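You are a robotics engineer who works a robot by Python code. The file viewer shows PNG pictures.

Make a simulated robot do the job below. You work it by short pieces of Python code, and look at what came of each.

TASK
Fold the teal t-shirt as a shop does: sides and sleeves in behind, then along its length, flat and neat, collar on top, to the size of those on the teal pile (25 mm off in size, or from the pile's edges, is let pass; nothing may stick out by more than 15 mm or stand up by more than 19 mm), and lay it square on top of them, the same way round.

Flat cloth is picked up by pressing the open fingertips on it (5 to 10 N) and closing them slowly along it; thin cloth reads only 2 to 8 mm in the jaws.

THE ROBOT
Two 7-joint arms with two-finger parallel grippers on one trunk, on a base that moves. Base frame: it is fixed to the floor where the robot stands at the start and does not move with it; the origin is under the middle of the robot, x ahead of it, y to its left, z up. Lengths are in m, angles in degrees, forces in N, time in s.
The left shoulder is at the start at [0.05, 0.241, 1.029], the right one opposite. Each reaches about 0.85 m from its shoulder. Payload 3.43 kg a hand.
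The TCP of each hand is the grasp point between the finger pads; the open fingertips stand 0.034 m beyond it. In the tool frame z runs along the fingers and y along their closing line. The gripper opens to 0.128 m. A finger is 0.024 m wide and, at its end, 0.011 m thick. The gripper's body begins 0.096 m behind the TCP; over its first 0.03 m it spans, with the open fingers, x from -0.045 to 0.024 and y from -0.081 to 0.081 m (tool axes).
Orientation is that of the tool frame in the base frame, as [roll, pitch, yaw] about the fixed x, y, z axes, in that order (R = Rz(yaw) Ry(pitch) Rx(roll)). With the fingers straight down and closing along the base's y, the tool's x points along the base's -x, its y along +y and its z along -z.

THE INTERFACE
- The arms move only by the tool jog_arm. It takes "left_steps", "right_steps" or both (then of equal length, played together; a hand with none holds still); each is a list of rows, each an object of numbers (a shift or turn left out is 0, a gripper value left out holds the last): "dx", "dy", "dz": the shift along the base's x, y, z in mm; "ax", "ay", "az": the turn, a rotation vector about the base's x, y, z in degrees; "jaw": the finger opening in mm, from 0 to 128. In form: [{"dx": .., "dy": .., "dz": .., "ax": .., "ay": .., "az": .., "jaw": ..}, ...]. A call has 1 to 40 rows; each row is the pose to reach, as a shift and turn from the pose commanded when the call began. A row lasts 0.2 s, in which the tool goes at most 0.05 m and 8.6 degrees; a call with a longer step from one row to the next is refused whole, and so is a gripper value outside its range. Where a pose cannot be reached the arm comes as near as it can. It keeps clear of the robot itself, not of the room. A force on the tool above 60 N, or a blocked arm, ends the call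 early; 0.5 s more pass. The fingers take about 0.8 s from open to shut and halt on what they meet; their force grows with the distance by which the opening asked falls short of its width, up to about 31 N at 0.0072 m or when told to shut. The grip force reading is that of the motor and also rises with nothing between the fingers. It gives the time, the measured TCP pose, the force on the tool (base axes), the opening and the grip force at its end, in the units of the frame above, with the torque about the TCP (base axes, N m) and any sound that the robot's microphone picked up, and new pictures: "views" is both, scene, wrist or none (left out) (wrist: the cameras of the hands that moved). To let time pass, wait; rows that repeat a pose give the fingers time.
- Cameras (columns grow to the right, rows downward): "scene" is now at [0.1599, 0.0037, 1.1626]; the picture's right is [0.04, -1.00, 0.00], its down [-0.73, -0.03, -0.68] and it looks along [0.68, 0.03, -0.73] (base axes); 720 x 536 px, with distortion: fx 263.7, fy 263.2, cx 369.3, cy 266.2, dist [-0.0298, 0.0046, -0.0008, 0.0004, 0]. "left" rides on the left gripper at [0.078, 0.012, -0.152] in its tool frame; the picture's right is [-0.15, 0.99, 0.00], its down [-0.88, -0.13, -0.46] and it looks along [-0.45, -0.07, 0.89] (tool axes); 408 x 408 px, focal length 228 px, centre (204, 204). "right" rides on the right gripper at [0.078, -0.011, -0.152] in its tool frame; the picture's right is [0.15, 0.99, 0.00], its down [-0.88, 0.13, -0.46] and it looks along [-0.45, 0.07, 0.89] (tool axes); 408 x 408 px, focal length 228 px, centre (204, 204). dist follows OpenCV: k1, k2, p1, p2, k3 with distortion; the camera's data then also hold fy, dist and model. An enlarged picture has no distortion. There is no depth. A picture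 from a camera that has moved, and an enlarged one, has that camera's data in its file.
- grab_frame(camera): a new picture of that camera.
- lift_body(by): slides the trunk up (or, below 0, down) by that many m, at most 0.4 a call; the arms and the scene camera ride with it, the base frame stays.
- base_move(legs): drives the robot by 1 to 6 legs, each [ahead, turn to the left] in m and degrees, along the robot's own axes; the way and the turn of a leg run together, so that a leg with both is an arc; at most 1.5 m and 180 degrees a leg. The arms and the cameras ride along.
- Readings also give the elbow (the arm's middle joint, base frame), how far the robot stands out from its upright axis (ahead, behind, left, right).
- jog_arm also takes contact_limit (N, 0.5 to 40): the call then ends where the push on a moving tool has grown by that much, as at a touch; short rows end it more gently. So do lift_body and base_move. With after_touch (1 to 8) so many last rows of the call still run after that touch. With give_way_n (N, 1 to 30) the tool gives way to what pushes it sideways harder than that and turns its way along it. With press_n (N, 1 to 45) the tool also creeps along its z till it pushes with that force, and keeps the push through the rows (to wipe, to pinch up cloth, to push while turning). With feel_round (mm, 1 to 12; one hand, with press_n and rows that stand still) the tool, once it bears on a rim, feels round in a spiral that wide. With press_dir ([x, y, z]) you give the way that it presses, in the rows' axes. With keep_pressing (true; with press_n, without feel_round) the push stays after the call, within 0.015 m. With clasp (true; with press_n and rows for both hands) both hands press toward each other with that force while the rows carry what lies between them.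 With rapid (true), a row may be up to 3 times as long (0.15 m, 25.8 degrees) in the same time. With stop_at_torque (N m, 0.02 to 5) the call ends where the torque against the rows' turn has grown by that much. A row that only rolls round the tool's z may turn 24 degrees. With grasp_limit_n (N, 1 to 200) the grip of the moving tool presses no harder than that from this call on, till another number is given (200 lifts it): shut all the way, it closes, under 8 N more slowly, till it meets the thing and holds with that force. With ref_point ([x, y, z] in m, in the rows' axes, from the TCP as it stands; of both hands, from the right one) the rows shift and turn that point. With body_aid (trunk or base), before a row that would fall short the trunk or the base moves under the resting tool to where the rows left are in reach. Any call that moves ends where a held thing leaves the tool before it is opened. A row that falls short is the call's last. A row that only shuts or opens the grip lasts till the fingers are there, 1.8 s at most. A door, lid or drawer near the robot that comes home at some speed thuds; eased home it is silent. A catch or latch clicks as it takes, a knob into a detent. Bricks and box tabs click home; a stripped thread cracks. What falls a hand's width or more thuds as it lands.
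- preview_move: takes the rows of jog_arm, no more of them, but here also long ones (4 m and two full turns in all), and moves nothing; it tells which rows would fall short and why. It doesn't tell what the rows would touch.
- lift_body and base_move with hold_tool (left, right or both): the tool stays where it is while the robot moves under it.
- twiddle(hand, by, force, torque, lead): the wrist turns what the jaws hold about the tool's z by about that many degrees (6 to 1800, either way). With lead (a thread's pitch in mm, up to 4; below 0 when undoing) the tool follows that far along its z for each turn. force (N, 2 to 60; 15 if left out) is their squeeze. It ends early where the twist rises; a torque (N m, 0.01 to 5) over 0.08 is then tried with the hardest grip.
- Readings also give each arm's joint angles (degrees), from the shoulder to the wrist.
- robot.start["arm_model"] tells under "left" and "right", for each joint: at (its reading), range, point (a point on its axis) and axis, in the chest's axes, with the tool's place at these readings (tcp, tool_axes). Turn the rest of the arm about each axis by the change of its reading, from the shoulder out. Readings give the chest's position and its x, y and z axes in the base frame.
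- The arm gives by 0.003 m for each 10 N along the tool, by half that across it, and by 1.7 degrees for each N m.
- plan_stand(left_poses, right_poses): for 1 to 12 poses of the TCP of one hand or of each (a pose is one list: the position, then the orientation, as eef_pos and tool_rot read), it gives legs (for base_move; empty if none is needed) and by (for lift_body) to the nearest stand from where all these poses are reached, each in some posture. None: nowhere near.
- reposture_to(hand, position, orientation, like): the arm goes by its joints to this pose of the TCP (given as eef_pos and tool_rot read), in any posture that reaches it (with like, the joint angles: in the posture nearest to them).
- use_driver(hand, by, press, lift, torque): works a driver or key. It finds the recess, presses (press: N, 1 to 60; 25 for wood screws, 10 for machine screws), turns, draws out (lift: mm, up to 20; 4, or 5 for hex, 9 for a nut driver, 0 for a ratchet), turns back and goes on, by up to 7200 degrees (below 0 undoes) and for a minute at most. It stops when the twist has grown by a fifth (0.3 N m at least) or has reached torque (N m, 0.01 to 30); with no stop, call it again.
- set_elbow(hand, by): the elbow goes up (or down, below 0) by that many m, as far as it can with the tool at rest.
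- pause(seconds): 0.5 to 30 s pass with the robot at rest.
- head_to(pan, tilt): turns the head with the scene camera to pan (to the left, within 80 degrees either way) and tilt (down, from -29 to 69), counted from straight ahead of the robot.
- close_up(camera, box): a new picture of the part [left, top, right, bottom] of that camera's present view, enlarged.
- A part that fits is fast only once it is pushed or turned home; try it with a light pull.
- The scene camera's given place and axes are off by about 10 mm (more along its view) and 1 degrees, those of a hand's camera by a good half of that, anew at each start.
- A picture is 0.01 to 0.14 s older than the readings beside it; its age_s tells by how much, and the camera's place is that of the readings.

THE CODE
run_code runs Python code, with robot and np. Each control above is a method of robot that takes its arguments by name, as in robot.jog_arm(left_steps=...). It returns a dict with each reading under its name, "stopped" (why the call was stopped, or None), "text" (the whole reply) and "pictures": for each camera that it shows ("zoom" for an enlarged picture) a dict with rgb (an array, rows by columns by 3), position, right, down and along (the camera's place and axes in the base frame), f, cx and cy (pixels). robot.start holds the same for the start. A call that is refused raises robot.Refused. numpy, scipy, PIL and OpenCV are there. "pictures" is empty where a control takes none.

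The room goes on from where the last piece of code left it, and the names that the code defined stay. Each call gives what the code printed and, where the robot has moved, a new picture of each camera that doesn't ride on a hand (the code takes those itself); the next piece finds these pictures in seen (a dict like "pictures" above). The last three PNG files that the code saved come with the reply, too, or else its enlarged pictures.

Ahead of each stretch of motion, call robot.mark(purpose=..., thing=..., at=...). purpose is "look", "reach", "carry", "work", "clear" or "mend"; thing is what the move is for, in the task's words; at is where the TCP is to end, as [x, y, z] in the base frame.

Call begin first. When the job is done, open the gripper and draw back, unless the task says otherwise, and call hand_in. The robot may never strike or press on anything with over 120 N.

Request:
begin()

```text
The code runs in /workdir/runs/start0.
time: 0.0
left_eef_pos: [0.2715, 0.1391, 1.1136]
left_tool_rot: [-179.9, -0.2, -179.9]
left_force: [0.0, 0.0, 0.0]
left_moment: [0.0, 0.0, 0.0]
left_opening: 0.1281
left_grip_force: 0.0
left_joint angles: [131.4, 35.1, -72.6, 105.0, -41.6, 115.1, -92.9]
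left_elbow: [0.245, 0.404, 1.208]
right_eef_pos: [0.293, -0.0843, 1.1371]
right_tool_rot: [179.8, -0.2, 179.9]
right_force: [0.0, 0.0, 0.0]
right_moment: [0.0, 0.0, 0.0]
right_opening: 0.1281
right_grip_force: 0.0
right_joint angles: [133.1, 23.7, -74.6, 92.8, -44.1, 115.2, -94.3]
right_elbow: [0.259, -0.348, 1.232]
trunk travel left (down, up): [-0.2, 0.201]
robot x, y, heading: [0.0001, 0.0036, -0.0]
stands out: [0.34, 0.28, 0.47, 0.41]
chest position: [0.0, 0.0, 1.0288]
chest axes: [[1.0, 0.0, 0.0], [0.0, 1.0, 0.0], [0.0, 0.0, 1.0]]
head pan, tilt: [2.4, 47.0]
at 0 s; pictures: scene
```

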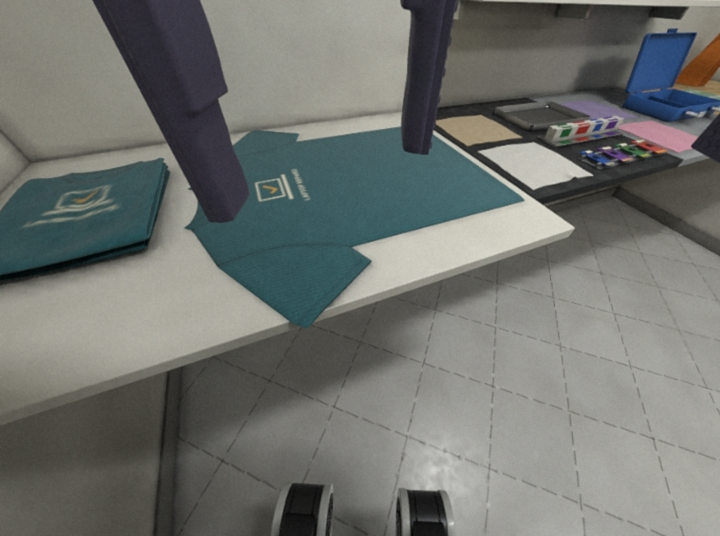

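```python
import json, numpy as np
from PIL import Image
s=robot.start
for k,v in s.items():
    if k=='pictures':
        for c,p in v.items():
            print(c,{kk:(vv if kk!='rgb' else vv.shape) for kk,vv in p.items()})
    else: print(k,v)
print([m for m in dir(robot) if not m.startswith('_')])
for c in ['left','right','scene']:
    r=robot.grab_frame(camera=c)
    p=r['pictures'][c]
    print(c,{kk:(vv if kk!='rgb' else vv.shape) for kk,vv in p.items()})
    Image.fromarray(p['rgb']).resize((p['rgb'].shape[1]*2,p['rgb'].shape[0]*2),Image.LANCZOS).save(f'{c}0.png')
```

```text
stopped None
text time: 0.0
left_eef_pos: [0.2715, 0.1391, 1.1136]
left_tool_rot: [-179.9, -0.2, -179.9]
left_force: [0.0, 0.0, 0.0]
left_moment: [0.0, 0.0, 0.0]
left_opening: 0.1281
left_grip_force: 0.0
left_joint angles: [131.4, 35.1, -72.6, 105.0, -41.6, 115.1, -92.9]
left_elbow: [0.245, 0.404, 1.208]
right_eef_pos: [0.293, -0.0843, 1.1371]
right_tool_rot: [179.8, -0.2, 179.9]
right_force: [0.0, 0.0, 0.0]
right_moment: [0.0, 0.0, 0.0]
right_opening: 0.1281
right_grip_force: 0.0
right_joint angles: [133.1, 23.7, -74.6, 92.8, -44.1, 115.2, -94.3]
right_elbow: [0.259, -0.348, 1.232]
trunk travel left (down, up): [-0.2, 0.201]
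robot x, y, heading: [0.0001, 0.0036, -0.0]
stands out: [0.34, 0.28, 0.47, 0.41]
chest position: [0.0, 0.0, 1.0288]
chest axes: [[1.0, 0.0, 0.0], [0.0, 1.0, 0.0], [0.0, 0.0, 1.0]]
head pan, tilt: [2.4, 47.0]
time 0.0
left_eef_pos [0.2715, 0.1391, 1.1136]
left_tool_rot [-179.9, -0.2, -179.9]
left_force [0.0, 0.0, 0.0]
left_moment [0.0, 0.0, 0.0]
left_opening 0.1281
left_grip_force 0.0
left_joint angles [131.4, 35.1, -72.6, 105.0, -41.6, 115.1, -92.9]
left_elbow [0.245, 0.404, 1.208]
right_eef_pos [0.293, -0.0843, 1.1371]
right_tool_rot [179.8, -0.2, 179.9]
right_force [0.0, 0.0, 0.0]
right_moment [0.0, 0.0, 0.0]
right_opening 0.1281
right_grip_force 0.0
right_joint angles [133.1, 23.7, -74.6, 92.8, -44.1, 115.2, -94.3]
right_elbow [0.259, -0.348, 1.232]
trunk travel left (down, up) [-0.2, 0.201]
robot x, y, heading [0.0001, 0.0036, -0.0]
stands out [0.34, 0.28, 0.47, 0.41]
chest position [0.0, 0.0, 1.0288]
chest axes [[1.0, 0.0, 0.0], [0.0, 1.0, 0.0], [0.0, 0.0, 1.0]]
head pan, tilt [2.4, 47.0]
scene {'position': array([0.1599, 0.0037, 1.1626]), 'right': array([ 0.0416, -0.9991,  0.    ]), 'down': array([-0.7311, -0.0304, -0.6816]), 'along': array([ 0.6811,  0.0283, -0.7317]), 'f': 263.7, 'cx': 369.3, 'cy': 266.2, 'fy': 263.2, 'dist': array([-0.0298,  0.0046, -0.0008,  0.0004,  0.    ]), 'model': 'radial', 'age_s': 0.028, 'rgb': (536, 720, 3)}
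right {'position': array([ 0.2165, -0.0968,  1.2897]), 'right': array([-0.145 ,  0.9894,  0.0038]), 'down': array([0.8816, 0.1274, 0.4543]), 'along': array([ 0.449 ,  0.0692, -0.8908]), 'f': 228.1, 'cx': 204.0, 'cy': 204.0, 'age_s': 0.047, 'rgb': (408, 408, 3)}
left {'position': array([0.1945, 0.1516, 1.2659]), 'right': array([ 0.1456,  0.9894, -0.0018]), 'down': array([ 0.8816, -0.1288,  0.4541]), 'along': array([ 0.4492, -0.0678, -0.8909]), 'f': 228.1, 'cx': 204.0, 'cy': 204.0, 'age_s': 0.034, 'rgb': (408, 408, 3)}
arm_model {'left': {'at': [131.37, 35.07, -72.63, 105.0, -41.63, 115.11, -92.92], 'range': [[-66.0, 170.0], [-23.0, 147.0], [-147.0, 147.0], [2.0, 144.0], [-164.0, 164.0], [-115.0, 115.0], [-172.0, 172.0]], 'point': [[0.05, 0.1767, 0.0], [0.05, 0.2411, 0.0], [0.1071, 0.2946, 0.0503], [0.2447, 0.4036, 0.1794], [0.2623, 0.324, 0.2338], [0.2721, 0.1397, 0.3208], [0.2719, 0.1396, 0.2658]], 'axis': [[0.0, -1.0, 0.0], [-0.6609, 0.0, 0.7505], [-0.6142, -0.5746, -0.5409], [0.7595, -0.2443, -0.603], [-0.048, 0.9032, -0.4265], [0.9987, 0.0518, -0.0028], [0.0027, 0.0024, 1.0]], 'slides': [False, False, False, False, False, False, False], 'tcp': [0.2715, 0.1392, 0.0848], 'tool_axes': [[-1.0, -0.0009, 0.0027], [-0.0009, 1.0, -0.0024], [-0.0027, -0.0024, -1.0]]}, 'right': {'at': [133.11, 23.71, -74.65, 92.77, -44.09, 115.17, -94.27], 'range': [[-66.0, 170.0], [-23.0, 147.0], [-147.0, 147.0], [2.0, 144.0], [-164.0, 164.0], [-115.0, 115.0], [-172.0, 172.0]], 'point': [[0.05, -0.1768, 0.0], [0.05, -0.2412, 0.0], [0.1122, -0.2785, 0.0582], [0.2593, -0.3482, 0.2031], [0.2794, -0.2688, 0.2571], [0.2936, -0.0849, 0.3443], [0.2935, -0.0848, 0.2893]], 'axis': [[0.0, -1.0, 0.0], [0.6834, 0.0, -0.7301], [0.6684, -0.4021, 0.6257], [-0.7367, -0.2424, 0.6313], [0.0698, 0.9013, 0.4275],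 [-0.9971, 0.0757, 0.0031], [-0.0029, 0.0027, -1.0]], 'slides': [False, False, False, False, False, False, False], 'tcp': [0.293, -0.0843, 0.1083], 'tool_axes': [[-1.0, 0.0013, 0.0029], [0.0013, 1.0, 0.0027], [-0.0029, 0.0027, -1.0]]}}
['Refused', 'start']
left {'position': array([0.1945, 0.1516, 1.2659]), 'right': array([ 0.1456,  0.9894, -0.0018]), 'down': array([ 0.8816, -0.1288,  0.4541]), 'along': array([ 0.4492, -0.0678, -0.8909]), 'f': 228.1, 'cx': 204.0, 'cy': 204.0, 'age_s': 0.034, 'rgb': (408, 408, 3)}
right {'position': array([ 0.2165, -0.0968,  1.2897]), 'right': array([-0.145 ,  0.9894,  0.0038]), 'down': array([0.8816, 0.1274, 0.4543]), 'along': array([ 0.449 ,  0.0692, -0.8908]), 'f': 228.1, 'cx': 204.0, 'cy': 204.0, 'age_s': 0.047, 'rgb': (408, 408, 3)}
scene {'position': array([0.1599, 0.0037, 1.1626]), 'right': array([ 0.0416, -0.9991,  0.    ]), 'down': array([-0.7311, -0.0304, -0.6816]), 'along': array([ 0.6811,  0.0283, -0.7317]), 'f': 263.7, 'cx': 369.3, 'cy': 266.2, 'fy': 263.2, 'dist': array([-0.0298,  0.0046, -0.0008,  0.0004,  0.    ]), 'model': 'radial', 'age_s': 0.028, 'rgb': (536, 720, 3)}
at 0 s; pictures: left0.png, right0.png, scene0.png
```

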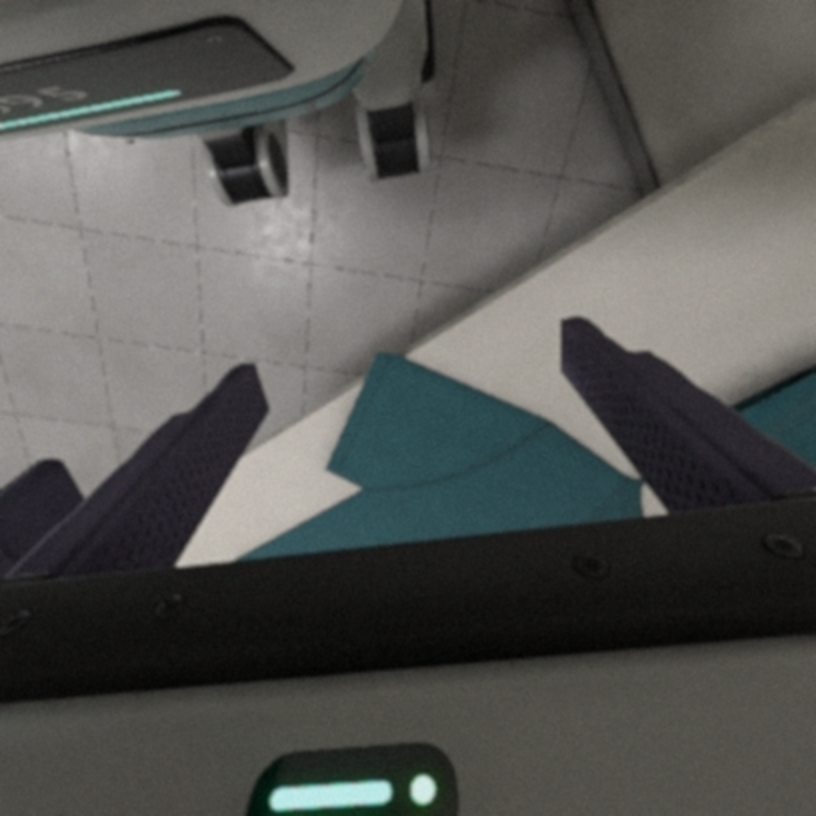

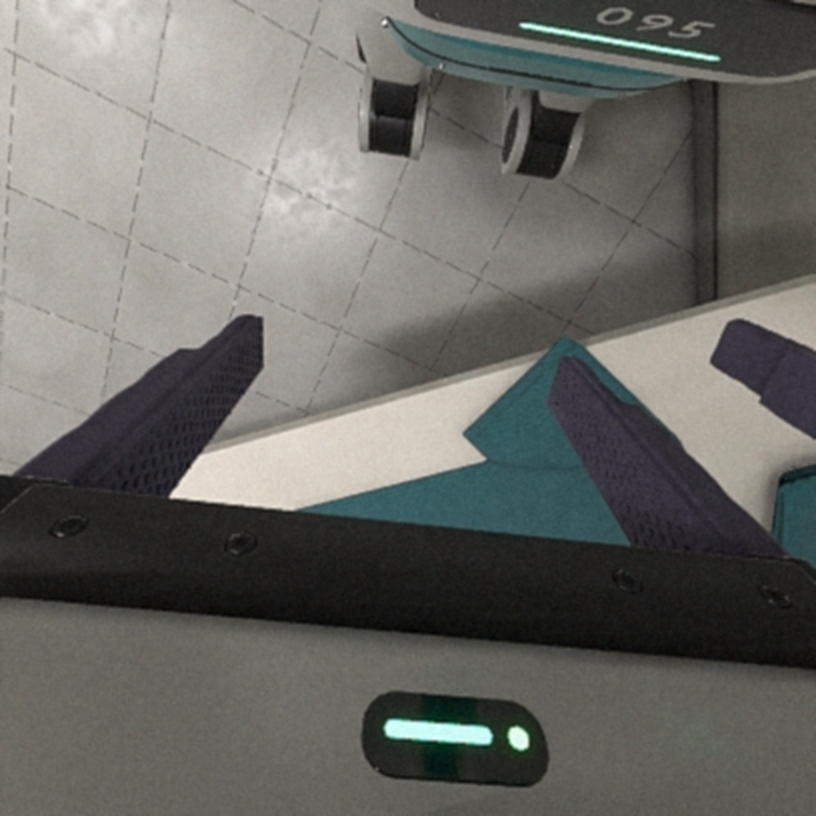

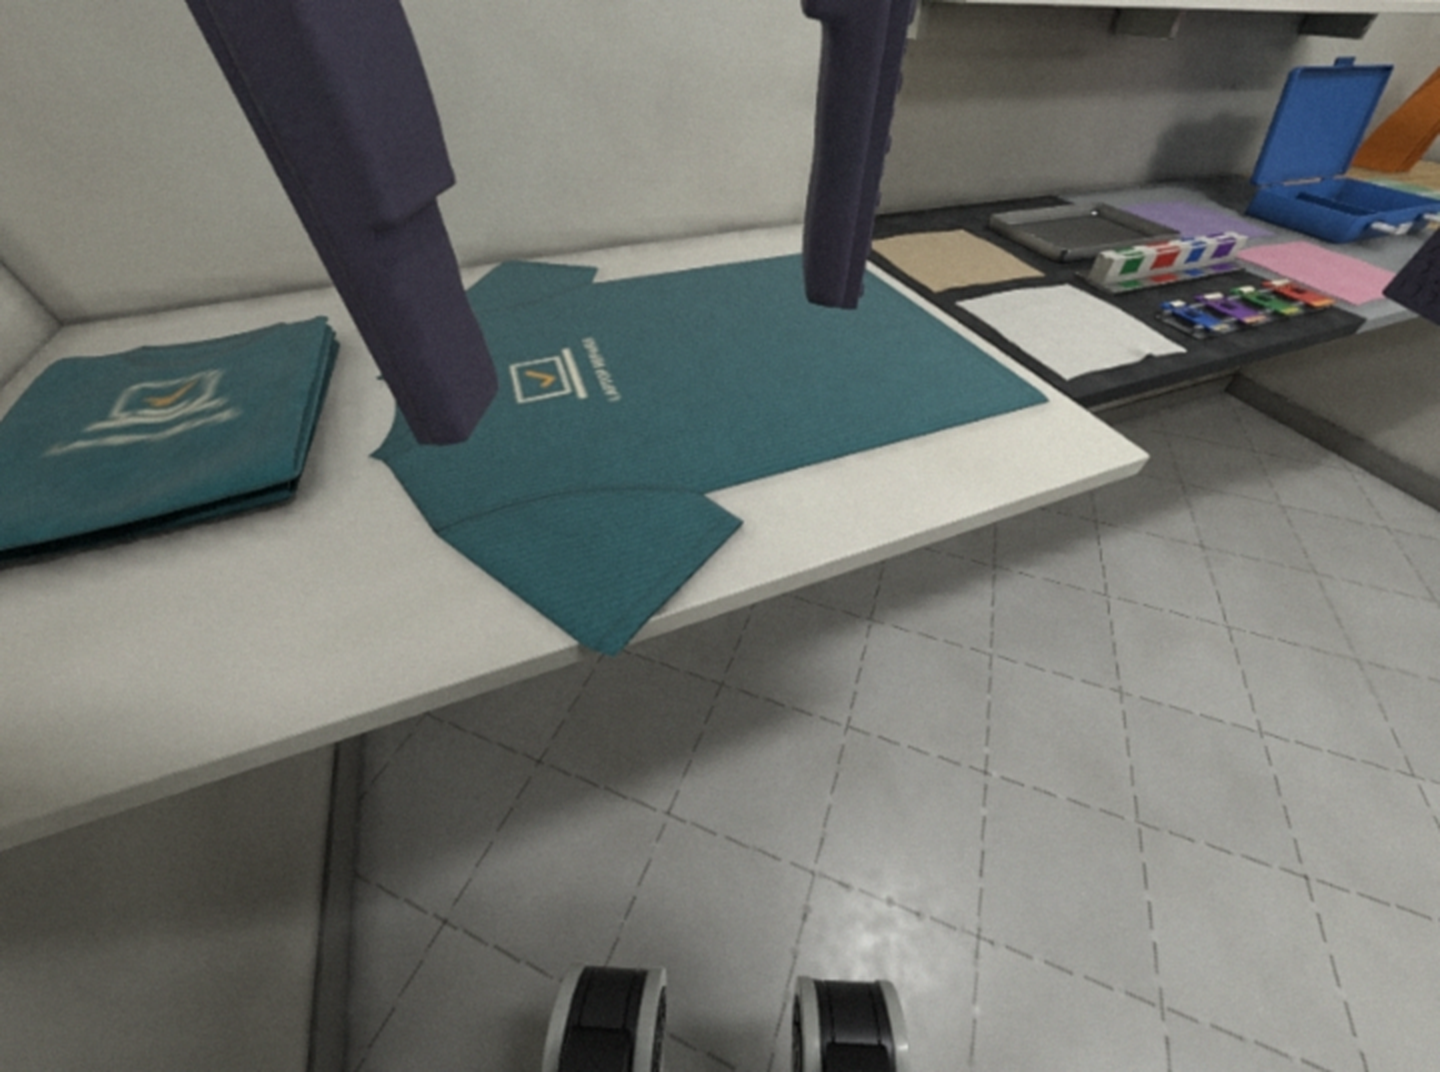

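```python
import cv2
def ray(p,u,v):
    fx=p['f']; fy=p.get('fy',fx)
    if p.get('dist') is not None and np.any(p.get('dist')):
        K=np.array([[fx,0,p['cx']],[0,fy,p['cy']],[0,0,1.]])
        x,y=cv2.undistortPoints(np.array([[[u,v]]],float),K,np.array(p['dist'],float))[0,0]
    else:
        x=(u-p['cx'])/fx; y=(v-p['cy'])/fy
    d=np.array(p['right'])*x+np.array(p['down'])*y+np.array(p['along'])
    return np.array(p['position']),d/np.linalg.norm(d)
def onz(p,u,v,z):
    o,d=ray(p,u,v); return o+d*(z-o[2])/d[2]
def tri(obs):
    A=np.zeros((3,3));b=np.zeros(3)
    rs=[ray(*o) for o in obs]
    for o,d in rs:
        M=np.eye(3)-np.outer(d,d);A+=M;b+=M@o
    X=np.linalg.solve(A,b)
    return X,[round(float(np.linalg.norm(np.cross(X-o,d))),4) for o,d in rs]
def proj(p,X):
    X=np.asarray(X,float); d=X-np.array(p['position'])
    x=d@np.array(p['right']);y=d@np.array(p['down']);z=d@np.array(p['along'])
    x=x/z;y=y/z
    if p.get('dist') is not None and np.any(p.get('dist')):
        k1,k2,p1,p2,k3=p['dist'];r2=x*x+y*y
        rad=1+k1*r2+k2*r2**2+k3*r2**3
        x,y=x*rad+2*p1*x*y+p2*(r2+2*x*x),y*rad+p1*(r2+2*y*y)+2*p2*x*y
    return np.stack([p['f']*x+p['cx'],p.get('fy',p['f'])*y+p['cy']],-1)
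P0=robot.start['pictures']
S,L,R=P0['scene'],P0['left'],P0['right']
for o in [[(S,371,261),(L,164,233.5),(R,231.5,216.5)],[(S,353,246.5),(L,181,244),(R,243.5,230)],[(S,306,327),(L,189,176.5),(R,282.5,169)],[(S,218,265),(L,276,211)],[(S,185.5,228),(L,321,239)]]:
    print(tri(o))
r=robot.close_up(camera='scene',box=[0,130,200,300]); Image.fromarray(r['pictures']['zoom']['rgb']).save('z1.png')
print({k:(v if k!='rgb' else v.shape) for k,v in r['pictures']['zoom'].items()})
r=robot.close_up(camera='scene',box=[170,110,370,280]); Image.fromarray(r['pictures']['zoom']['rgb']).save('z2.png')
r=robot.close_up(camera='scene',box=[230,150,330,220]); Image.fromarray(r['pictures']['zoom']['rgb']).save('z3.png')
```

```text
(array([0.47935689, 0.01256508, 0.82550109]), [0.0053, 0.0024, 0.0062])
(array([0.50927221, 0.04717827, 0.83159575]), [0.005, 0.0027, 0.0064])
(array([0.34745462, 0.09736813, 0.82620188]), [0.0053, 0.002, 0.0059])
(array([0.44372774, 0.26579898, 0.84836031]), [0.0007, 0.0007])
(array([0.52213249, 0.35873093, 0.85948784]), [0.0016, 0.0016])
{'position': array([0.1599, 0.0037, 1.1626]), 'right': array([ 0.0416, -0.9991,  0.    ]), 'down': array([-0.7311, -0.0304, -0.6816]), 'along': array([ 0.6811,  0.0283, -0.7317]), 'f': 798.3, 'cx': 1181.7, 'cy': 431.2, 'age_s': 0.028, 'rgb': (540, 720, 3)}
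at 0 s; pictures: z1.png, z2.png, z3.png
```

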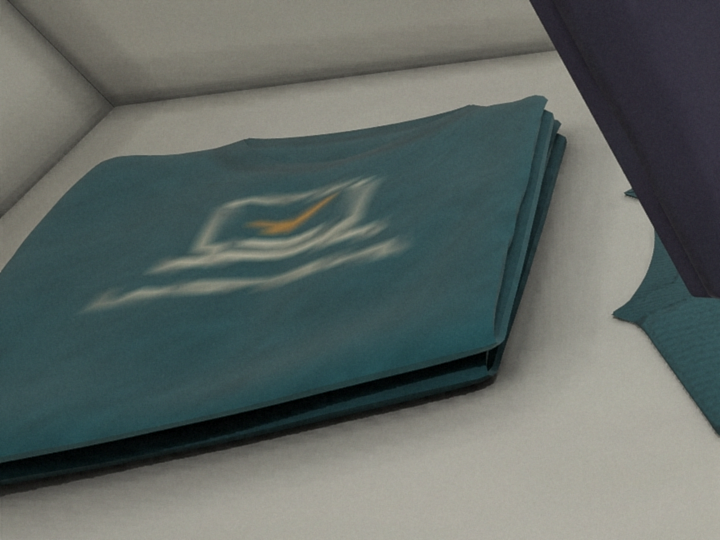

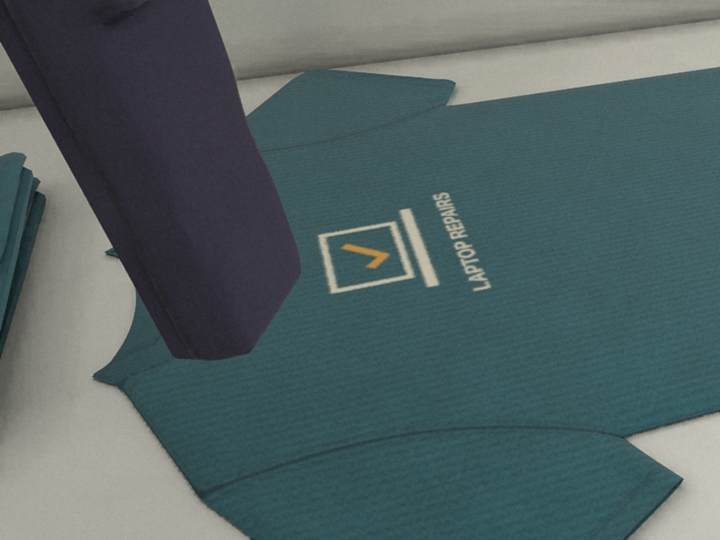

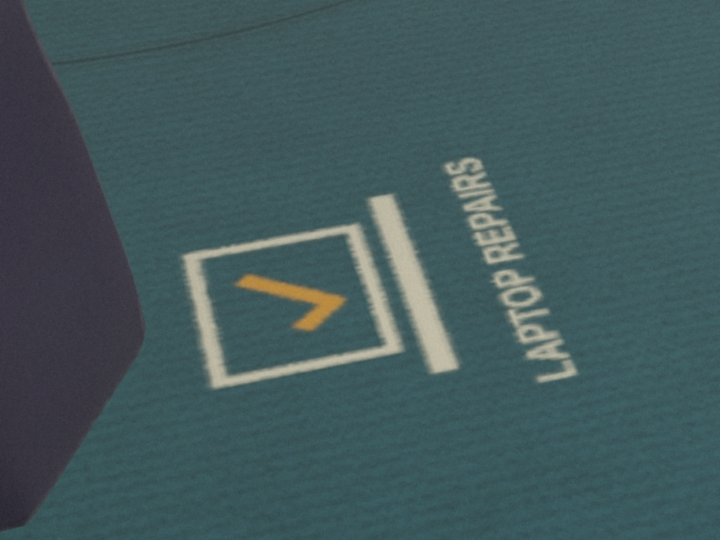

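```python
def ortho(p,z,x0,x1,y0,y1,res=0.0015,grid=0.1,O=np.zeros(2),ang=0.0,name=None):
    # top view: up = local x, left = local y ; local frame origin O, rotated by ang (deg)
    xs=np.arange(x1,x0,-res); ys=np.arange(y1,y0,-res)
    Y,X=np.meshgrid(ys,xs)
    c,s_=np.cos(np.radians(ang)),np.sin(np.radians(ang))
    W=np.stack([O[0]+c*X-s_*Y,O[1]+s_*X+c*Y,np.full_like(X,z)],-1)
    uv=proj(p,W).astype(np.float32)
    d=(W-np.array(p['position']))@np.array(p['along'])
    uv[d<0.05]=-1
    im=cv2.remap(p['rgb'],uv[...,0],uv[...,1],cv2.INTER_CUBIC)
    im=np.ascontiguousarray(im)
    if grid:
        ov=im.copy()
        for gx in np.arange(np.ceil(x0/grid)*grid,x1,grid):
            r=int(round((x1-gx)/res)); cv2.line(ov,(0,r),(im.shape[1],r),(255,255,0),1); cv2.putText(im,f'{gx:.2f}',(2,r-2),0,0.4,(255,0,0),1);cv2.putText(ov,f'{gx:.2f}',(2,r-2),0,0.4,(255,0,0),1)
        for gy in np.arange(np.ceil(y0/grid)*grid,y1,grid):
            cc=int(round((y1-gy)/res)); cv2.line(ov,(cc,0),(cc,im.shape[0]),(255,255,0),1); cv2.putText(im,f'{gy:.2f}',(cc+2,12),0,0.4,(255,0,0),1);cv2.putText(ov,f'{gy:.2f}',(cc+2,12),0,0.4,(255,0,0),1)
        im=cv2.addWeighted(im,0.7,ov,0.3,0)
    if name: Image.fromarray(im).save(name)
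    return im
ortho(S,0.83,0.1,1.4,-0.7,1.2,name='o1.png')
for nm,uv in dict(tablecornerR=(574,229),edgeL=(0,418),backL=(31,162),backR=(402,113),hemN=(524,200),sleeveF=(254,131),sleeveF2=(299,134),armF=(296,141),neckN=(185.5,228),neckF=(189,189),shN=(218,265),slN=(306,327),slN2=(371,261),armN=(353,246.5)).items():
    print(nm,onz(S,*uv,0.83).round(3))
```

```text
tablecornerR [ 0.589 -0.393  0.83 ]
edgeL [0.211 0.433 0.83 ]
backL [0.842 1.019 0.83 ]
backR [ 1.279 -0.075  0.83 ]
hemN [ 0.691 -0.328  0.83 ]
sleeveF [1.079 0.433 0.83 ]
sleeveF2 [1.055 0.273 0.83 ]
armF [0.998 0.269 0.83 ]
neckN [0.56  0.393 0.83 ]
neckF [0.707 0.464 0.83 ]
shN [0.461 0.281 0.83 ]
slN [0.347 0.102 0.83 ]
slN2 [0.482 0.014 0.83 ]
armN [0.518 0.049 0.83 ]
at 0 s; pictures: o1.png
```

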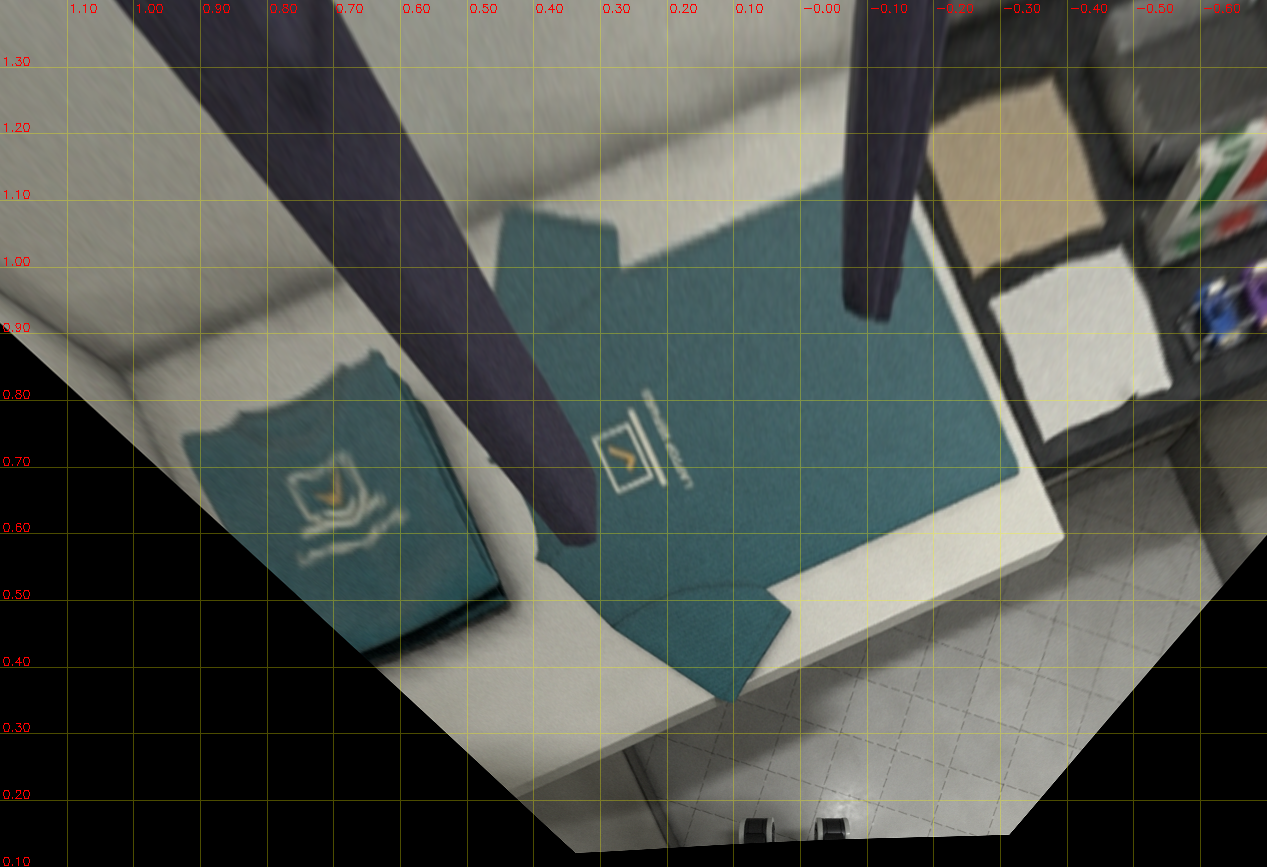

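```python
import time
ANG=24.6
def T(p,ang=None):
    a=np.radians(ANG if ang is None else ang); p=np.asarray(p,float)
    return np.array([p[0]*np.cos(a)+p[1]*np.sin(a),-p[0]*np.sin(a)+p[1]*np.cos(a),p[2]])
print('display light end',tri([(L,90,46.5),(R,359,29)]))
print('wheel L',tri([(S,308,484),(L,197,88),(R,268,88)]))
print('wheel R',tri([(S,424,489),(L,127,100),(R,195,77)]))
for uv in [(181,370),(176,440),(171,530)]: print('skirting',T(onz(S,*uv,0)).round(3))
for uv in [(150,400),(166,380),(156,520)]: print('skirting top',T(onz(S,*uv,0.08)).round(3))
for uv in [(616,195),(719,255)]: print('right skirting',T(onz(S,*uv,0)).round(3))
ortho(S,0.83,0.2,1.3,-0.9,0.8,ang=ANG,name='o1.png')
r=robot.close_up(camera='left',box=[0,0,240,130]); Image.fromarray(r['pictures']['zoom']['rgb']).save('z1.png')
r=robot.close_up(camera='right',box=[168,0,408,130]); Image.fromarray(r['pictures']['zoom']['rgb']).save('z2.png')
```

```text
display light end (array([0.143458  , 0.04989582, 1.0077963 ]), [0.0012, 0.0012])
wheel L (array([0.18887467, 0.12903871, 0.42514171]), [0.0099, 0.0035, 0.0087])
wheel R (array([ 0.1914161 , -0.12612453,  0.3732235 ]), [0.0052, 0.002, 0.0051])
skirting [0.879 0.547 0.   ]
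skirting [0.59  0.548 0.   ]
skirting [0.324 0.546 0.   ]
skirting top [0.744 0.612 0.08 ]
skirting top [0.806 0.56  0.08 ]
skirting top [0.352 0.549 0.08 ]
right skirting [ 1.123 -2.676  0.   ]
right skirting [ 0.376 -2.622  0.   ]
at 0 s; pictures: o1.png, z1.png, z2.png
```

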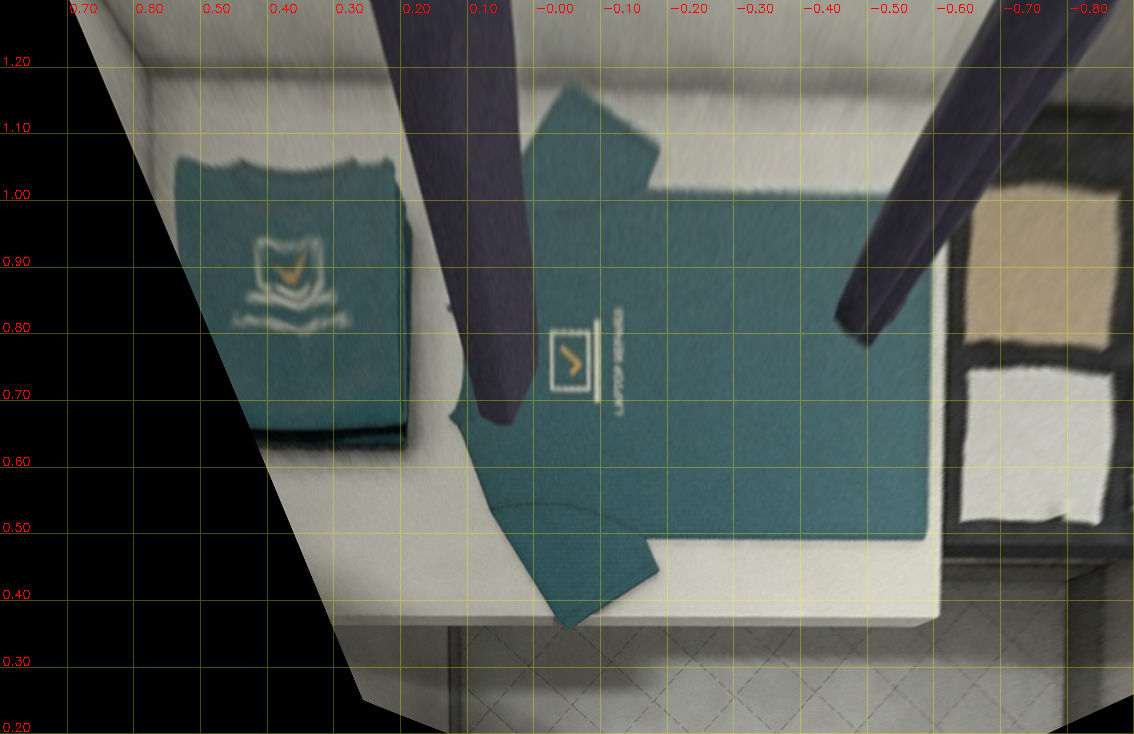

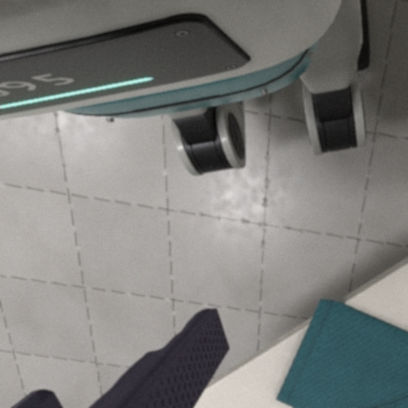

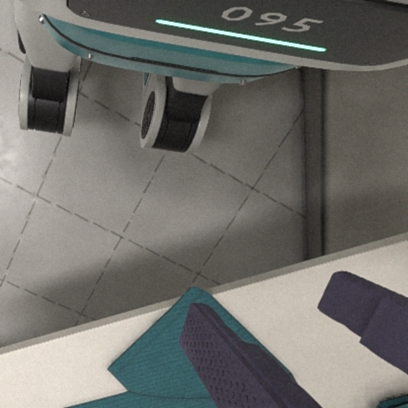

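```python
from scipy.spatial.transform import Rotation as Rot
from scipy.optimize import least_squares
AM=robot.start['arm_model']
def fk(h,q):
    m=AM[h]; R_=np.eye(3); t=np.zeros(3); pts=[]
    for i in range(7):
        p=np.array(m['point'][i]); a=np.array(m['axis'][i]); a=a/np.linalg.norm(a)
        pts.append(R_@p+t)
        Ri=Rot.from_rotvec(a*np.radians(q[i]-m['at'][i])).as_matrix()
        t=t+R_@(p-Ri@p); R_=R_@Ri
    return R_@np.array(m['tcp'])+t, R_@np.array(m['tool_axes']).T, np.array(pts)
for h in ['left','right']:
    p,Rm,pts=fk(h,AM[h]['at']); print(h,np.linalg.norm(pts[3]-pts[1]),np.linalg.norm(pts[5]-pts[3]),np.linalg.norm(p-pts[5]))
def ik(h,pos,Rm,q0=None,tries=12,wq=0.0):
    m=AM[h]; lo=np.array(m['range'])[:,0]+2; hi=np.array(m['range'])[:,1]-2
    best=None; rng=np.random.default_rng(0)
    for k in range(tries):
        s=np.clip(np.array(q0 if q0 is not None else m['at'],float),lo+.1,hi-.1) if k==0 else rng.uniform(lo,hi)
        def f(q):
            p,R2,_=fk(h,q)
            return np.r_[(p-pos)*1000,np.degrees(Rot.from_matrix(R2@Rm.T).as_rotvec())*3,(q-s)*0.002]
        r=least_squares(f,s,bounds=(lo,hi),max_nfev=60)
        e=np.linalg.norm(r.fun[:6])
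        if best is None or e<best[0]: best=(e,r.x)
        if e<1: break
    return best
def tool(yaw=0,tilt=0):
    # yaw: turn about z from start pose (fingers down, closing along y, camera toward the robot); tilt: fingers lean toward +x (after yaw)
    R0=np.diag([-1.,1,-1])
    return Rot.from_euler('y',-tilt,degrees=True).as_matrix()@Rot.from_euler('z',yaw,degrees=True).as_matrix()@R0
for zc in [1.13,1.23]:
  for yaw in [90,-90]:
    print('chest',zc,'yaw',yaw)
    for (x,y,z,t) in [(0.455,0.32,0.865,0),(0.62,0.32,1.14,30),(0.27,0.32,0.865,40),(0.27,0.32,0.865,0),(0.57,0.32,0.865,0),(0.29,0.32,1.13,0),(0.57,0.32,0.865,-15)]:
        e,q=ik('left',np.array([x,y,z-zc]),tool(yaw,t),tries=4)
        print((x,y,z,t),round(e,1),q.round(0),fk('left',q)[2][3].round(2))
```

```text
left 0.31064239890909934 0.3006458547859924 0.23600129236934275
right 0.3106526999721715 0.30073380255634713 0.23600152541879893
chest 1.13 yaw 90
(0.455, 0.32, 0.865, 0) 0.0 [  94.   61. -101.  102.  -89.   83.  -49.] [0.22 0.5  0.01]
(0.62, 0.32, 1.14, 30) 0.0 [115.  46. -89.  76. -93.  86. -60.] [0.26 0.45 0.1 ]
(0.27, 0.32, 0.865, 40) 69.1 [  94.  131. -123.  142. -101.   32.  -91.] [-0.14  0.49 -0.02]
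(0.27, 0.32, 0.865, 0) 0.6 [  96.   88. -103.  142.  -96.   85.  -36.] [ 0.08  0.55 -0.  ]
(0.57, 0.32, 0.865, 0) 0.0 [ 91.  42. -97.  68. -87.  84. -64.] [0.29 0.43 0.  ]
(0.29, 0.32, 1.13, 0) 0.0 [ 153.   70. -112.  119.  -52.  113.  -37.] [0.11 0.53 0.11]
(0.57, 0.32, 0.865, -15) 0.0 [  90.   27. -102.   39.  -78.   97.  -78.] [ 0.34  0.36 -0.  ]
chest 1.13 yaw -90
(0.455, 0.32, 0.865, 0) 0.0 [ 126.   49. -145.  102.  -71.   61.  127.] [0.23 0.47 0.11]
(0.62, 0.32, 1.14, 30) 0.0 [ 145.   34. -145.   76.  -55.   60.  112.] [0.21 0.4  0.21]
(0.27, 0.32, 0.865, 40) 69.0 [  93.  131. -123.  142. -101.   31.   89.] [-0.14  0.49 -0.02]
(0.27, 0.32, 0.865, 0) 0.6 [ 100.   88. -107.  142.  -96.   85.  144.] [ 0.08  0.55 -0.  ]
(0.57, 0.32, 0.865, 0) 0.0 [ 114.   31. -145.   68.  -51.   63.  108.] [0.31 0.39 0.1 ]
(0.29, 0.32, 1.13, 0) 0.0 [ 168.   67. -129.  119.  -50.  108.  138.] [0.09 0.52 0.13]
(0.57, 0.32, 0.865, -15) 0.0 [ 102.   19. -145.   40.  -40.   86.   95.] [0.34 0.33 0.05]
chest 1.23 yaw 90
(0.455, 0.32, 0.865, 0) 0.0 [  83.   58. -104.   97.  -97.   71.  -48.] [ 0.23  0.49 -0.03]
(0.62, 0.32, 1.14, 30) 0.0 [105.  52. -91.  86. -99.  77. -55.] [0.25 0.47 0.05]
(0.27, 0.32, 0.865, 40) 20.0 [  28.   93. -101.  142.  147.   50.   21.] [ 0.05  0.55 -0.  ]
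(0.27, 0.32, 0.865, 0) 0.0 [  83.   82. -114.  136. -114.   69.  -32.] [ 0.11  0.55 -0.02]
(0.57, 0.32, 0.865, 0) 0.0 [ 81.  39. -99.  63. -90.  74. -66.] [ 0.3   0.42 -0.04]
(0.29, 0.32, 1.13, 0) 0.0 [119.  80. -89. 132. -66. 108. -34.] [0.11 0.54 0.04]
(0.57, 0.32, 0.865, -15) 0.0 [  79.   21. -102.   27.  -79.   89.  -84.] [ 0.34  0.33 -0.06]
chest 1.23 yaw -90
(0.455, 0.32, 0.865, 0) 0.0 [ 110.   46. -145.   97.  -78.   49.  130.] [0.27 0.45 0.06]
(0.62, 0.32, 1.14, 30) 0.0 [ 138.   39. -145.   86.  -68.   50.  122.] [0.23 0.43 0.17]
(0.27, 0.32, 0.865, 40) 19.8 [  30.   93. -102.  142.  -33.  -50.   21.] [ 0.05  0.55 -0.  ]
(0.27, 0.32, 0.865, 0) 0.0 [  93.   82. -125.  136. -114.   68.  149.] [ 0.11  0.55 -0.01]
(0.57, 0.32, 0.865, 0) 0.0 [ 101.   28. -145.   63.  -52.   54.  107.] [0.33 0.38 0.04]
(0.29, 0.32, 1.13, 0) 0.0 [ 142.   79. -114.  132.  -65.  104.  144.] [0.1  0.54 0.06]
(0.57, 0.32, 0.865, -15) 0.0 [  88.   15. -145.   27.  -38.   81.   91.] [ 0.35  0.31 -0.03]
at 0 s; pictures: none, as the robot has not moved
```

```python
robot.mark(purpose="reach",thing="teal t-shirt",at=[0.2715,0.1391,1.3036])
r=robot.lift_body(by=0.19)
print(r['text'])
S1=robot.grab_frame(camera='scene')['pictures']['scene']
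L1=robot.grab_frame(camera='left')['pictures']['left']
R1=robot.grab_frame(camera='right')['pictures']['right']
print({k:v for k,v in S1.items() if k!='rgb'})
ortho(S1,0.83,0.2,1.3,-0.9,0.8,ang=ANG,name='o1.png')
```

```text
time: 2.9
left_eef_pos: [0.2717, 0.1393, 1.303]
left_tool_rot: [-179.8, -0.2, -179.9]
left_force: [2.3, 1.6, -2.9]
left_moment: [-0.26, 0.42, 0.07]
left_opening: 0.1281
left_grip_force: 0.1
left_joint angles: [131.4, 35.1, -72.7, 105.0, -41.6, 115.1, -92.9]
left_elbow: [0.245, 0.404, 1.398]
right_eef_pos: [0.2929, -0.0844, 1.3266]
right_tool_rot: [179.9, -0.2, 179.9]
right_force: [-1.2, 2.8, -0.7]
right_moment: [-0.61, -0.21, 0.0]
right_opening: 0.1281
right_grip_force: 0.1
right_joint angles: [133.2, 23.8, -74.7, 92.8, -44.0, 115.1, -94.3]
right_elbow: [0.259, -0.348, 1.422]
trunk travel left (down, up): [-0.39, 0.011]
robot x, y, heading: [0.0001, 0.0036, -0.0]
stands out: [0.34, 0.28, 0.47, 0.41]
chest position: [0.0001, -0.0, 1.2185]
chest axes: [[1.0, 0.0, -0.0001], [0.0, 1.0, 0.0], [0.0001, 0.0, 1.0]]
head pan, tilt: [2.4, 47.0]
{'position': array([0.16  , 0.0037, 1.3523]), 'right': array([ 0.0416, -0.9991,  0.    ]), 'down': array([-0.7312, -0.0304, -0.6815]), 'along': array([ 0.6809,  0.0283, -0.7318]), 'f': 263.7, 'cx': 369.3, 'cy': 266.2, 'fy': 263.2, 'dist': array([-0.0298,  0.0046, -0.0008,  0.0004,  0.    ]), 'model': 'radial', 'age_s': 0.021}
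at 3 s; pictures: scene, o1.png
```

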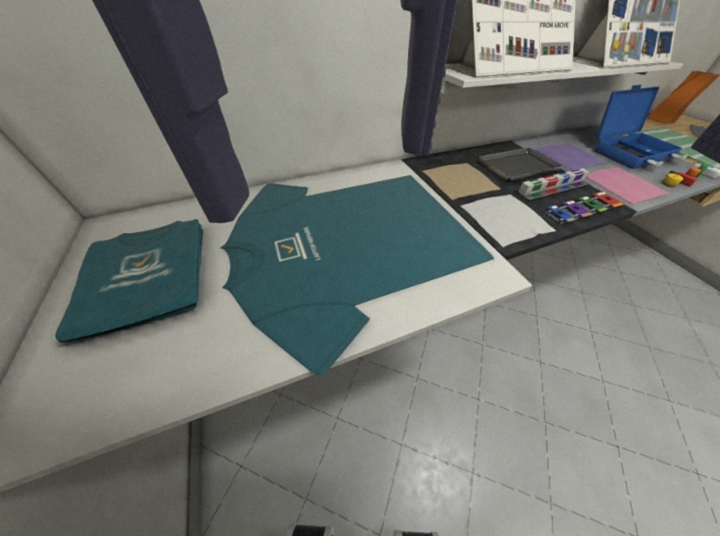

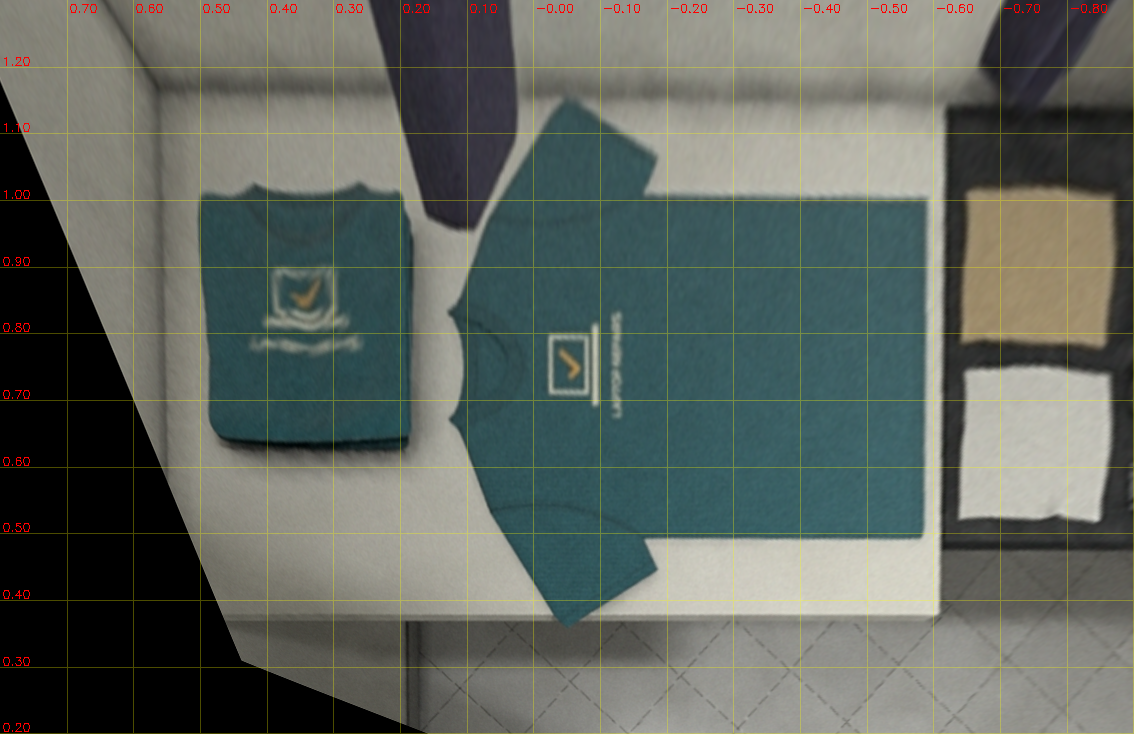

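```python
def zoom(box,cam='scene',name=None):
    p=robot.close_up(camera=cam,box=[int(b) for b in box])['pictures']['zoom']
    if name: Image.fromarray(p['rgb']).save(name)
    return p
Zp=zoom([40,205,220,350],name='z1.png')
Zc=zoom([205,225,305,305],name='z2.png')
Zs=zoom([240,280,390,390],name='z3.png')
```

```text
at 3 s; pictures: z1.png, z2.png, z3.png
```

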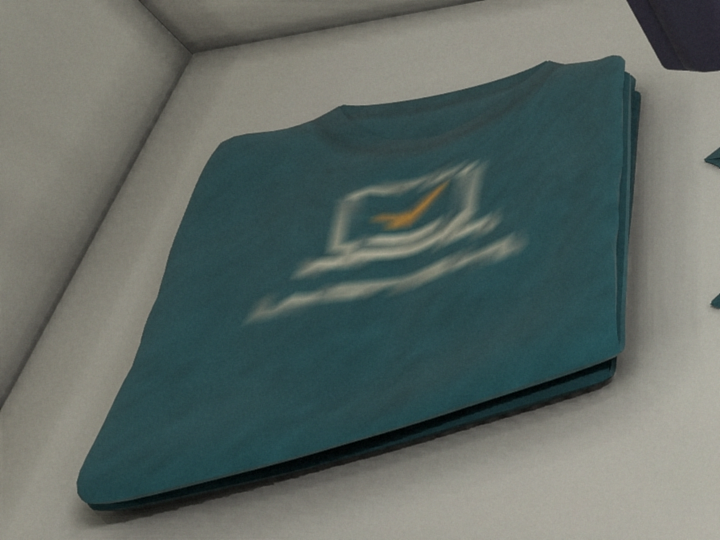

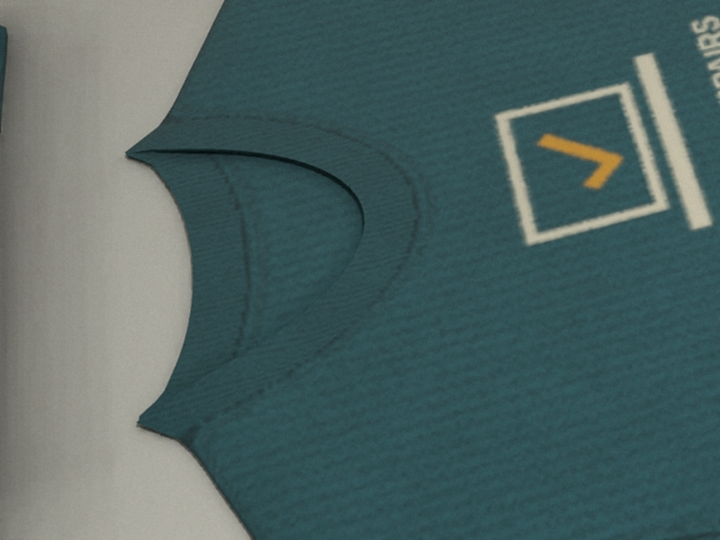

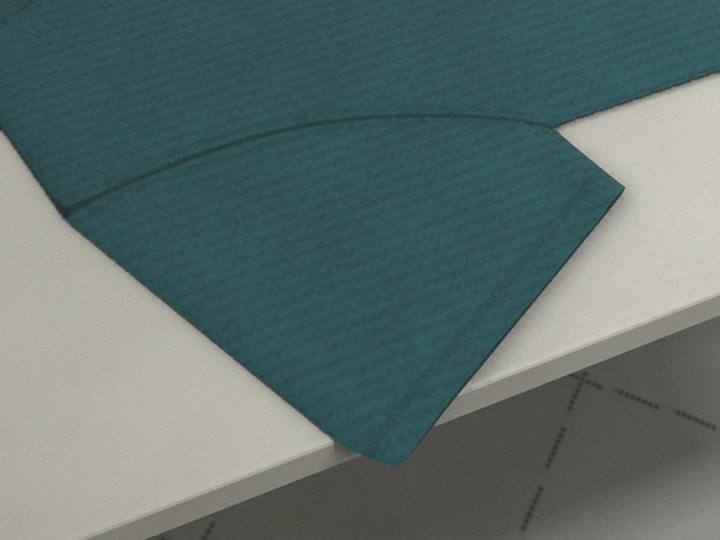

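```python
from scipy.optimize import minimize
from scipy import ndimage as ndi
CAL=dict(rv=np.zeros(3),dp=np.zeros(3))   # camera-frame (right,down,along) rotation (deg) and shift (m)
def cal(p,rv=None,dp=None):
    rv=CAL['rv'] if rv is None else rv; dp=CAL['dp'] if dp is None else dp
    M=np.array([p['right'],p['down'],p['along']]).T
    U,_,Vt=np.linalg.svd(M); M=U@Vt
    M2=M@Rot.from_rotvec(np.radians(rv)).as_matrix()
    q=dict(p); q['right'],q['down'],q['along']=M2.T; q['position']=np.array(p['position'])+M@dp
    return q
def W(u,v,z,ang=None):
    a=np.radians(ANG if ang is None else ang)
    return np.stack([u*np.cos(a)-v*np.sin(a),u*np.sin(a)+v*np.cos(a),z+0*u],-1)
def feat(p):
    g=p['rgb'].astype(np.float32)[...,0]
    return ndi.gaussian_filter(np.log(g+20),0.8)
F0,F1=feat(S),feat(S1)
uu,vv=np.meshgrid(np.arange(0.38,1.14,0.003),np.arange(-0.6,0.15,0.003))
Wp=W(uu,vv,0.83)
def fingermask(p):
    a=p['rgb'].astype(int); m=(a[...,2]>a[...,1]+5)&(a[...,0]>a[...,1]-3)&(a.sum(-1)<300)
    m=ndi.binary_opening(m,iterations=2); return ndi.binary_dilation(m,iterations=7)
m0,m1=fingermask(S),fingermask(S1)
a0=proj(S,Wp).round().astype(int);a1=proj(S1,Wp).round().astype(int)
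ok=~m0[a0[...,1],a0[...,0]]&~m1[a1[...,1],a1[...,0]]
Mc=np.array([S['right'],S['down'],S['along']])
def res(x):
    rv=Mc@np.array([x[0],x[1],0]); Wq=W(uu[ok],vv[ok],x[2])
    a=proj(cal(S,rv),Wq);b=proj(cal(S1,rv),Wq)
    A=ndi.map_coordinates(F0,[a[:,1],a[:,0]],order=1);B=ndi.map_coordinates(F1,[b[:,1],b[:,0]],order=1)
    return A-B*x[3]-x[4]
r=least_squares(res,[0,0,0.83,1,0],x_scale=[1,1,.01,1,1]); print(r.x,np.std(r.fun),np.std(res([0,0,.83,1,r.x[4]])))
CAL['rv']=Mc@np.array([r.x[0],r.x[1],0]); ZT=r.x[2]
ortho(cal(S1),ZT,0.3,1.25,-0.7,0.65,res=0.001,ang=ANG,name='o1.png')
```

```text
[-0.01601426  0.00215346  0.83612611  0.87718092  0.63118052] 0.06543193561199755 0.09682921506407197
at 3 s; pictures: o1.png
```

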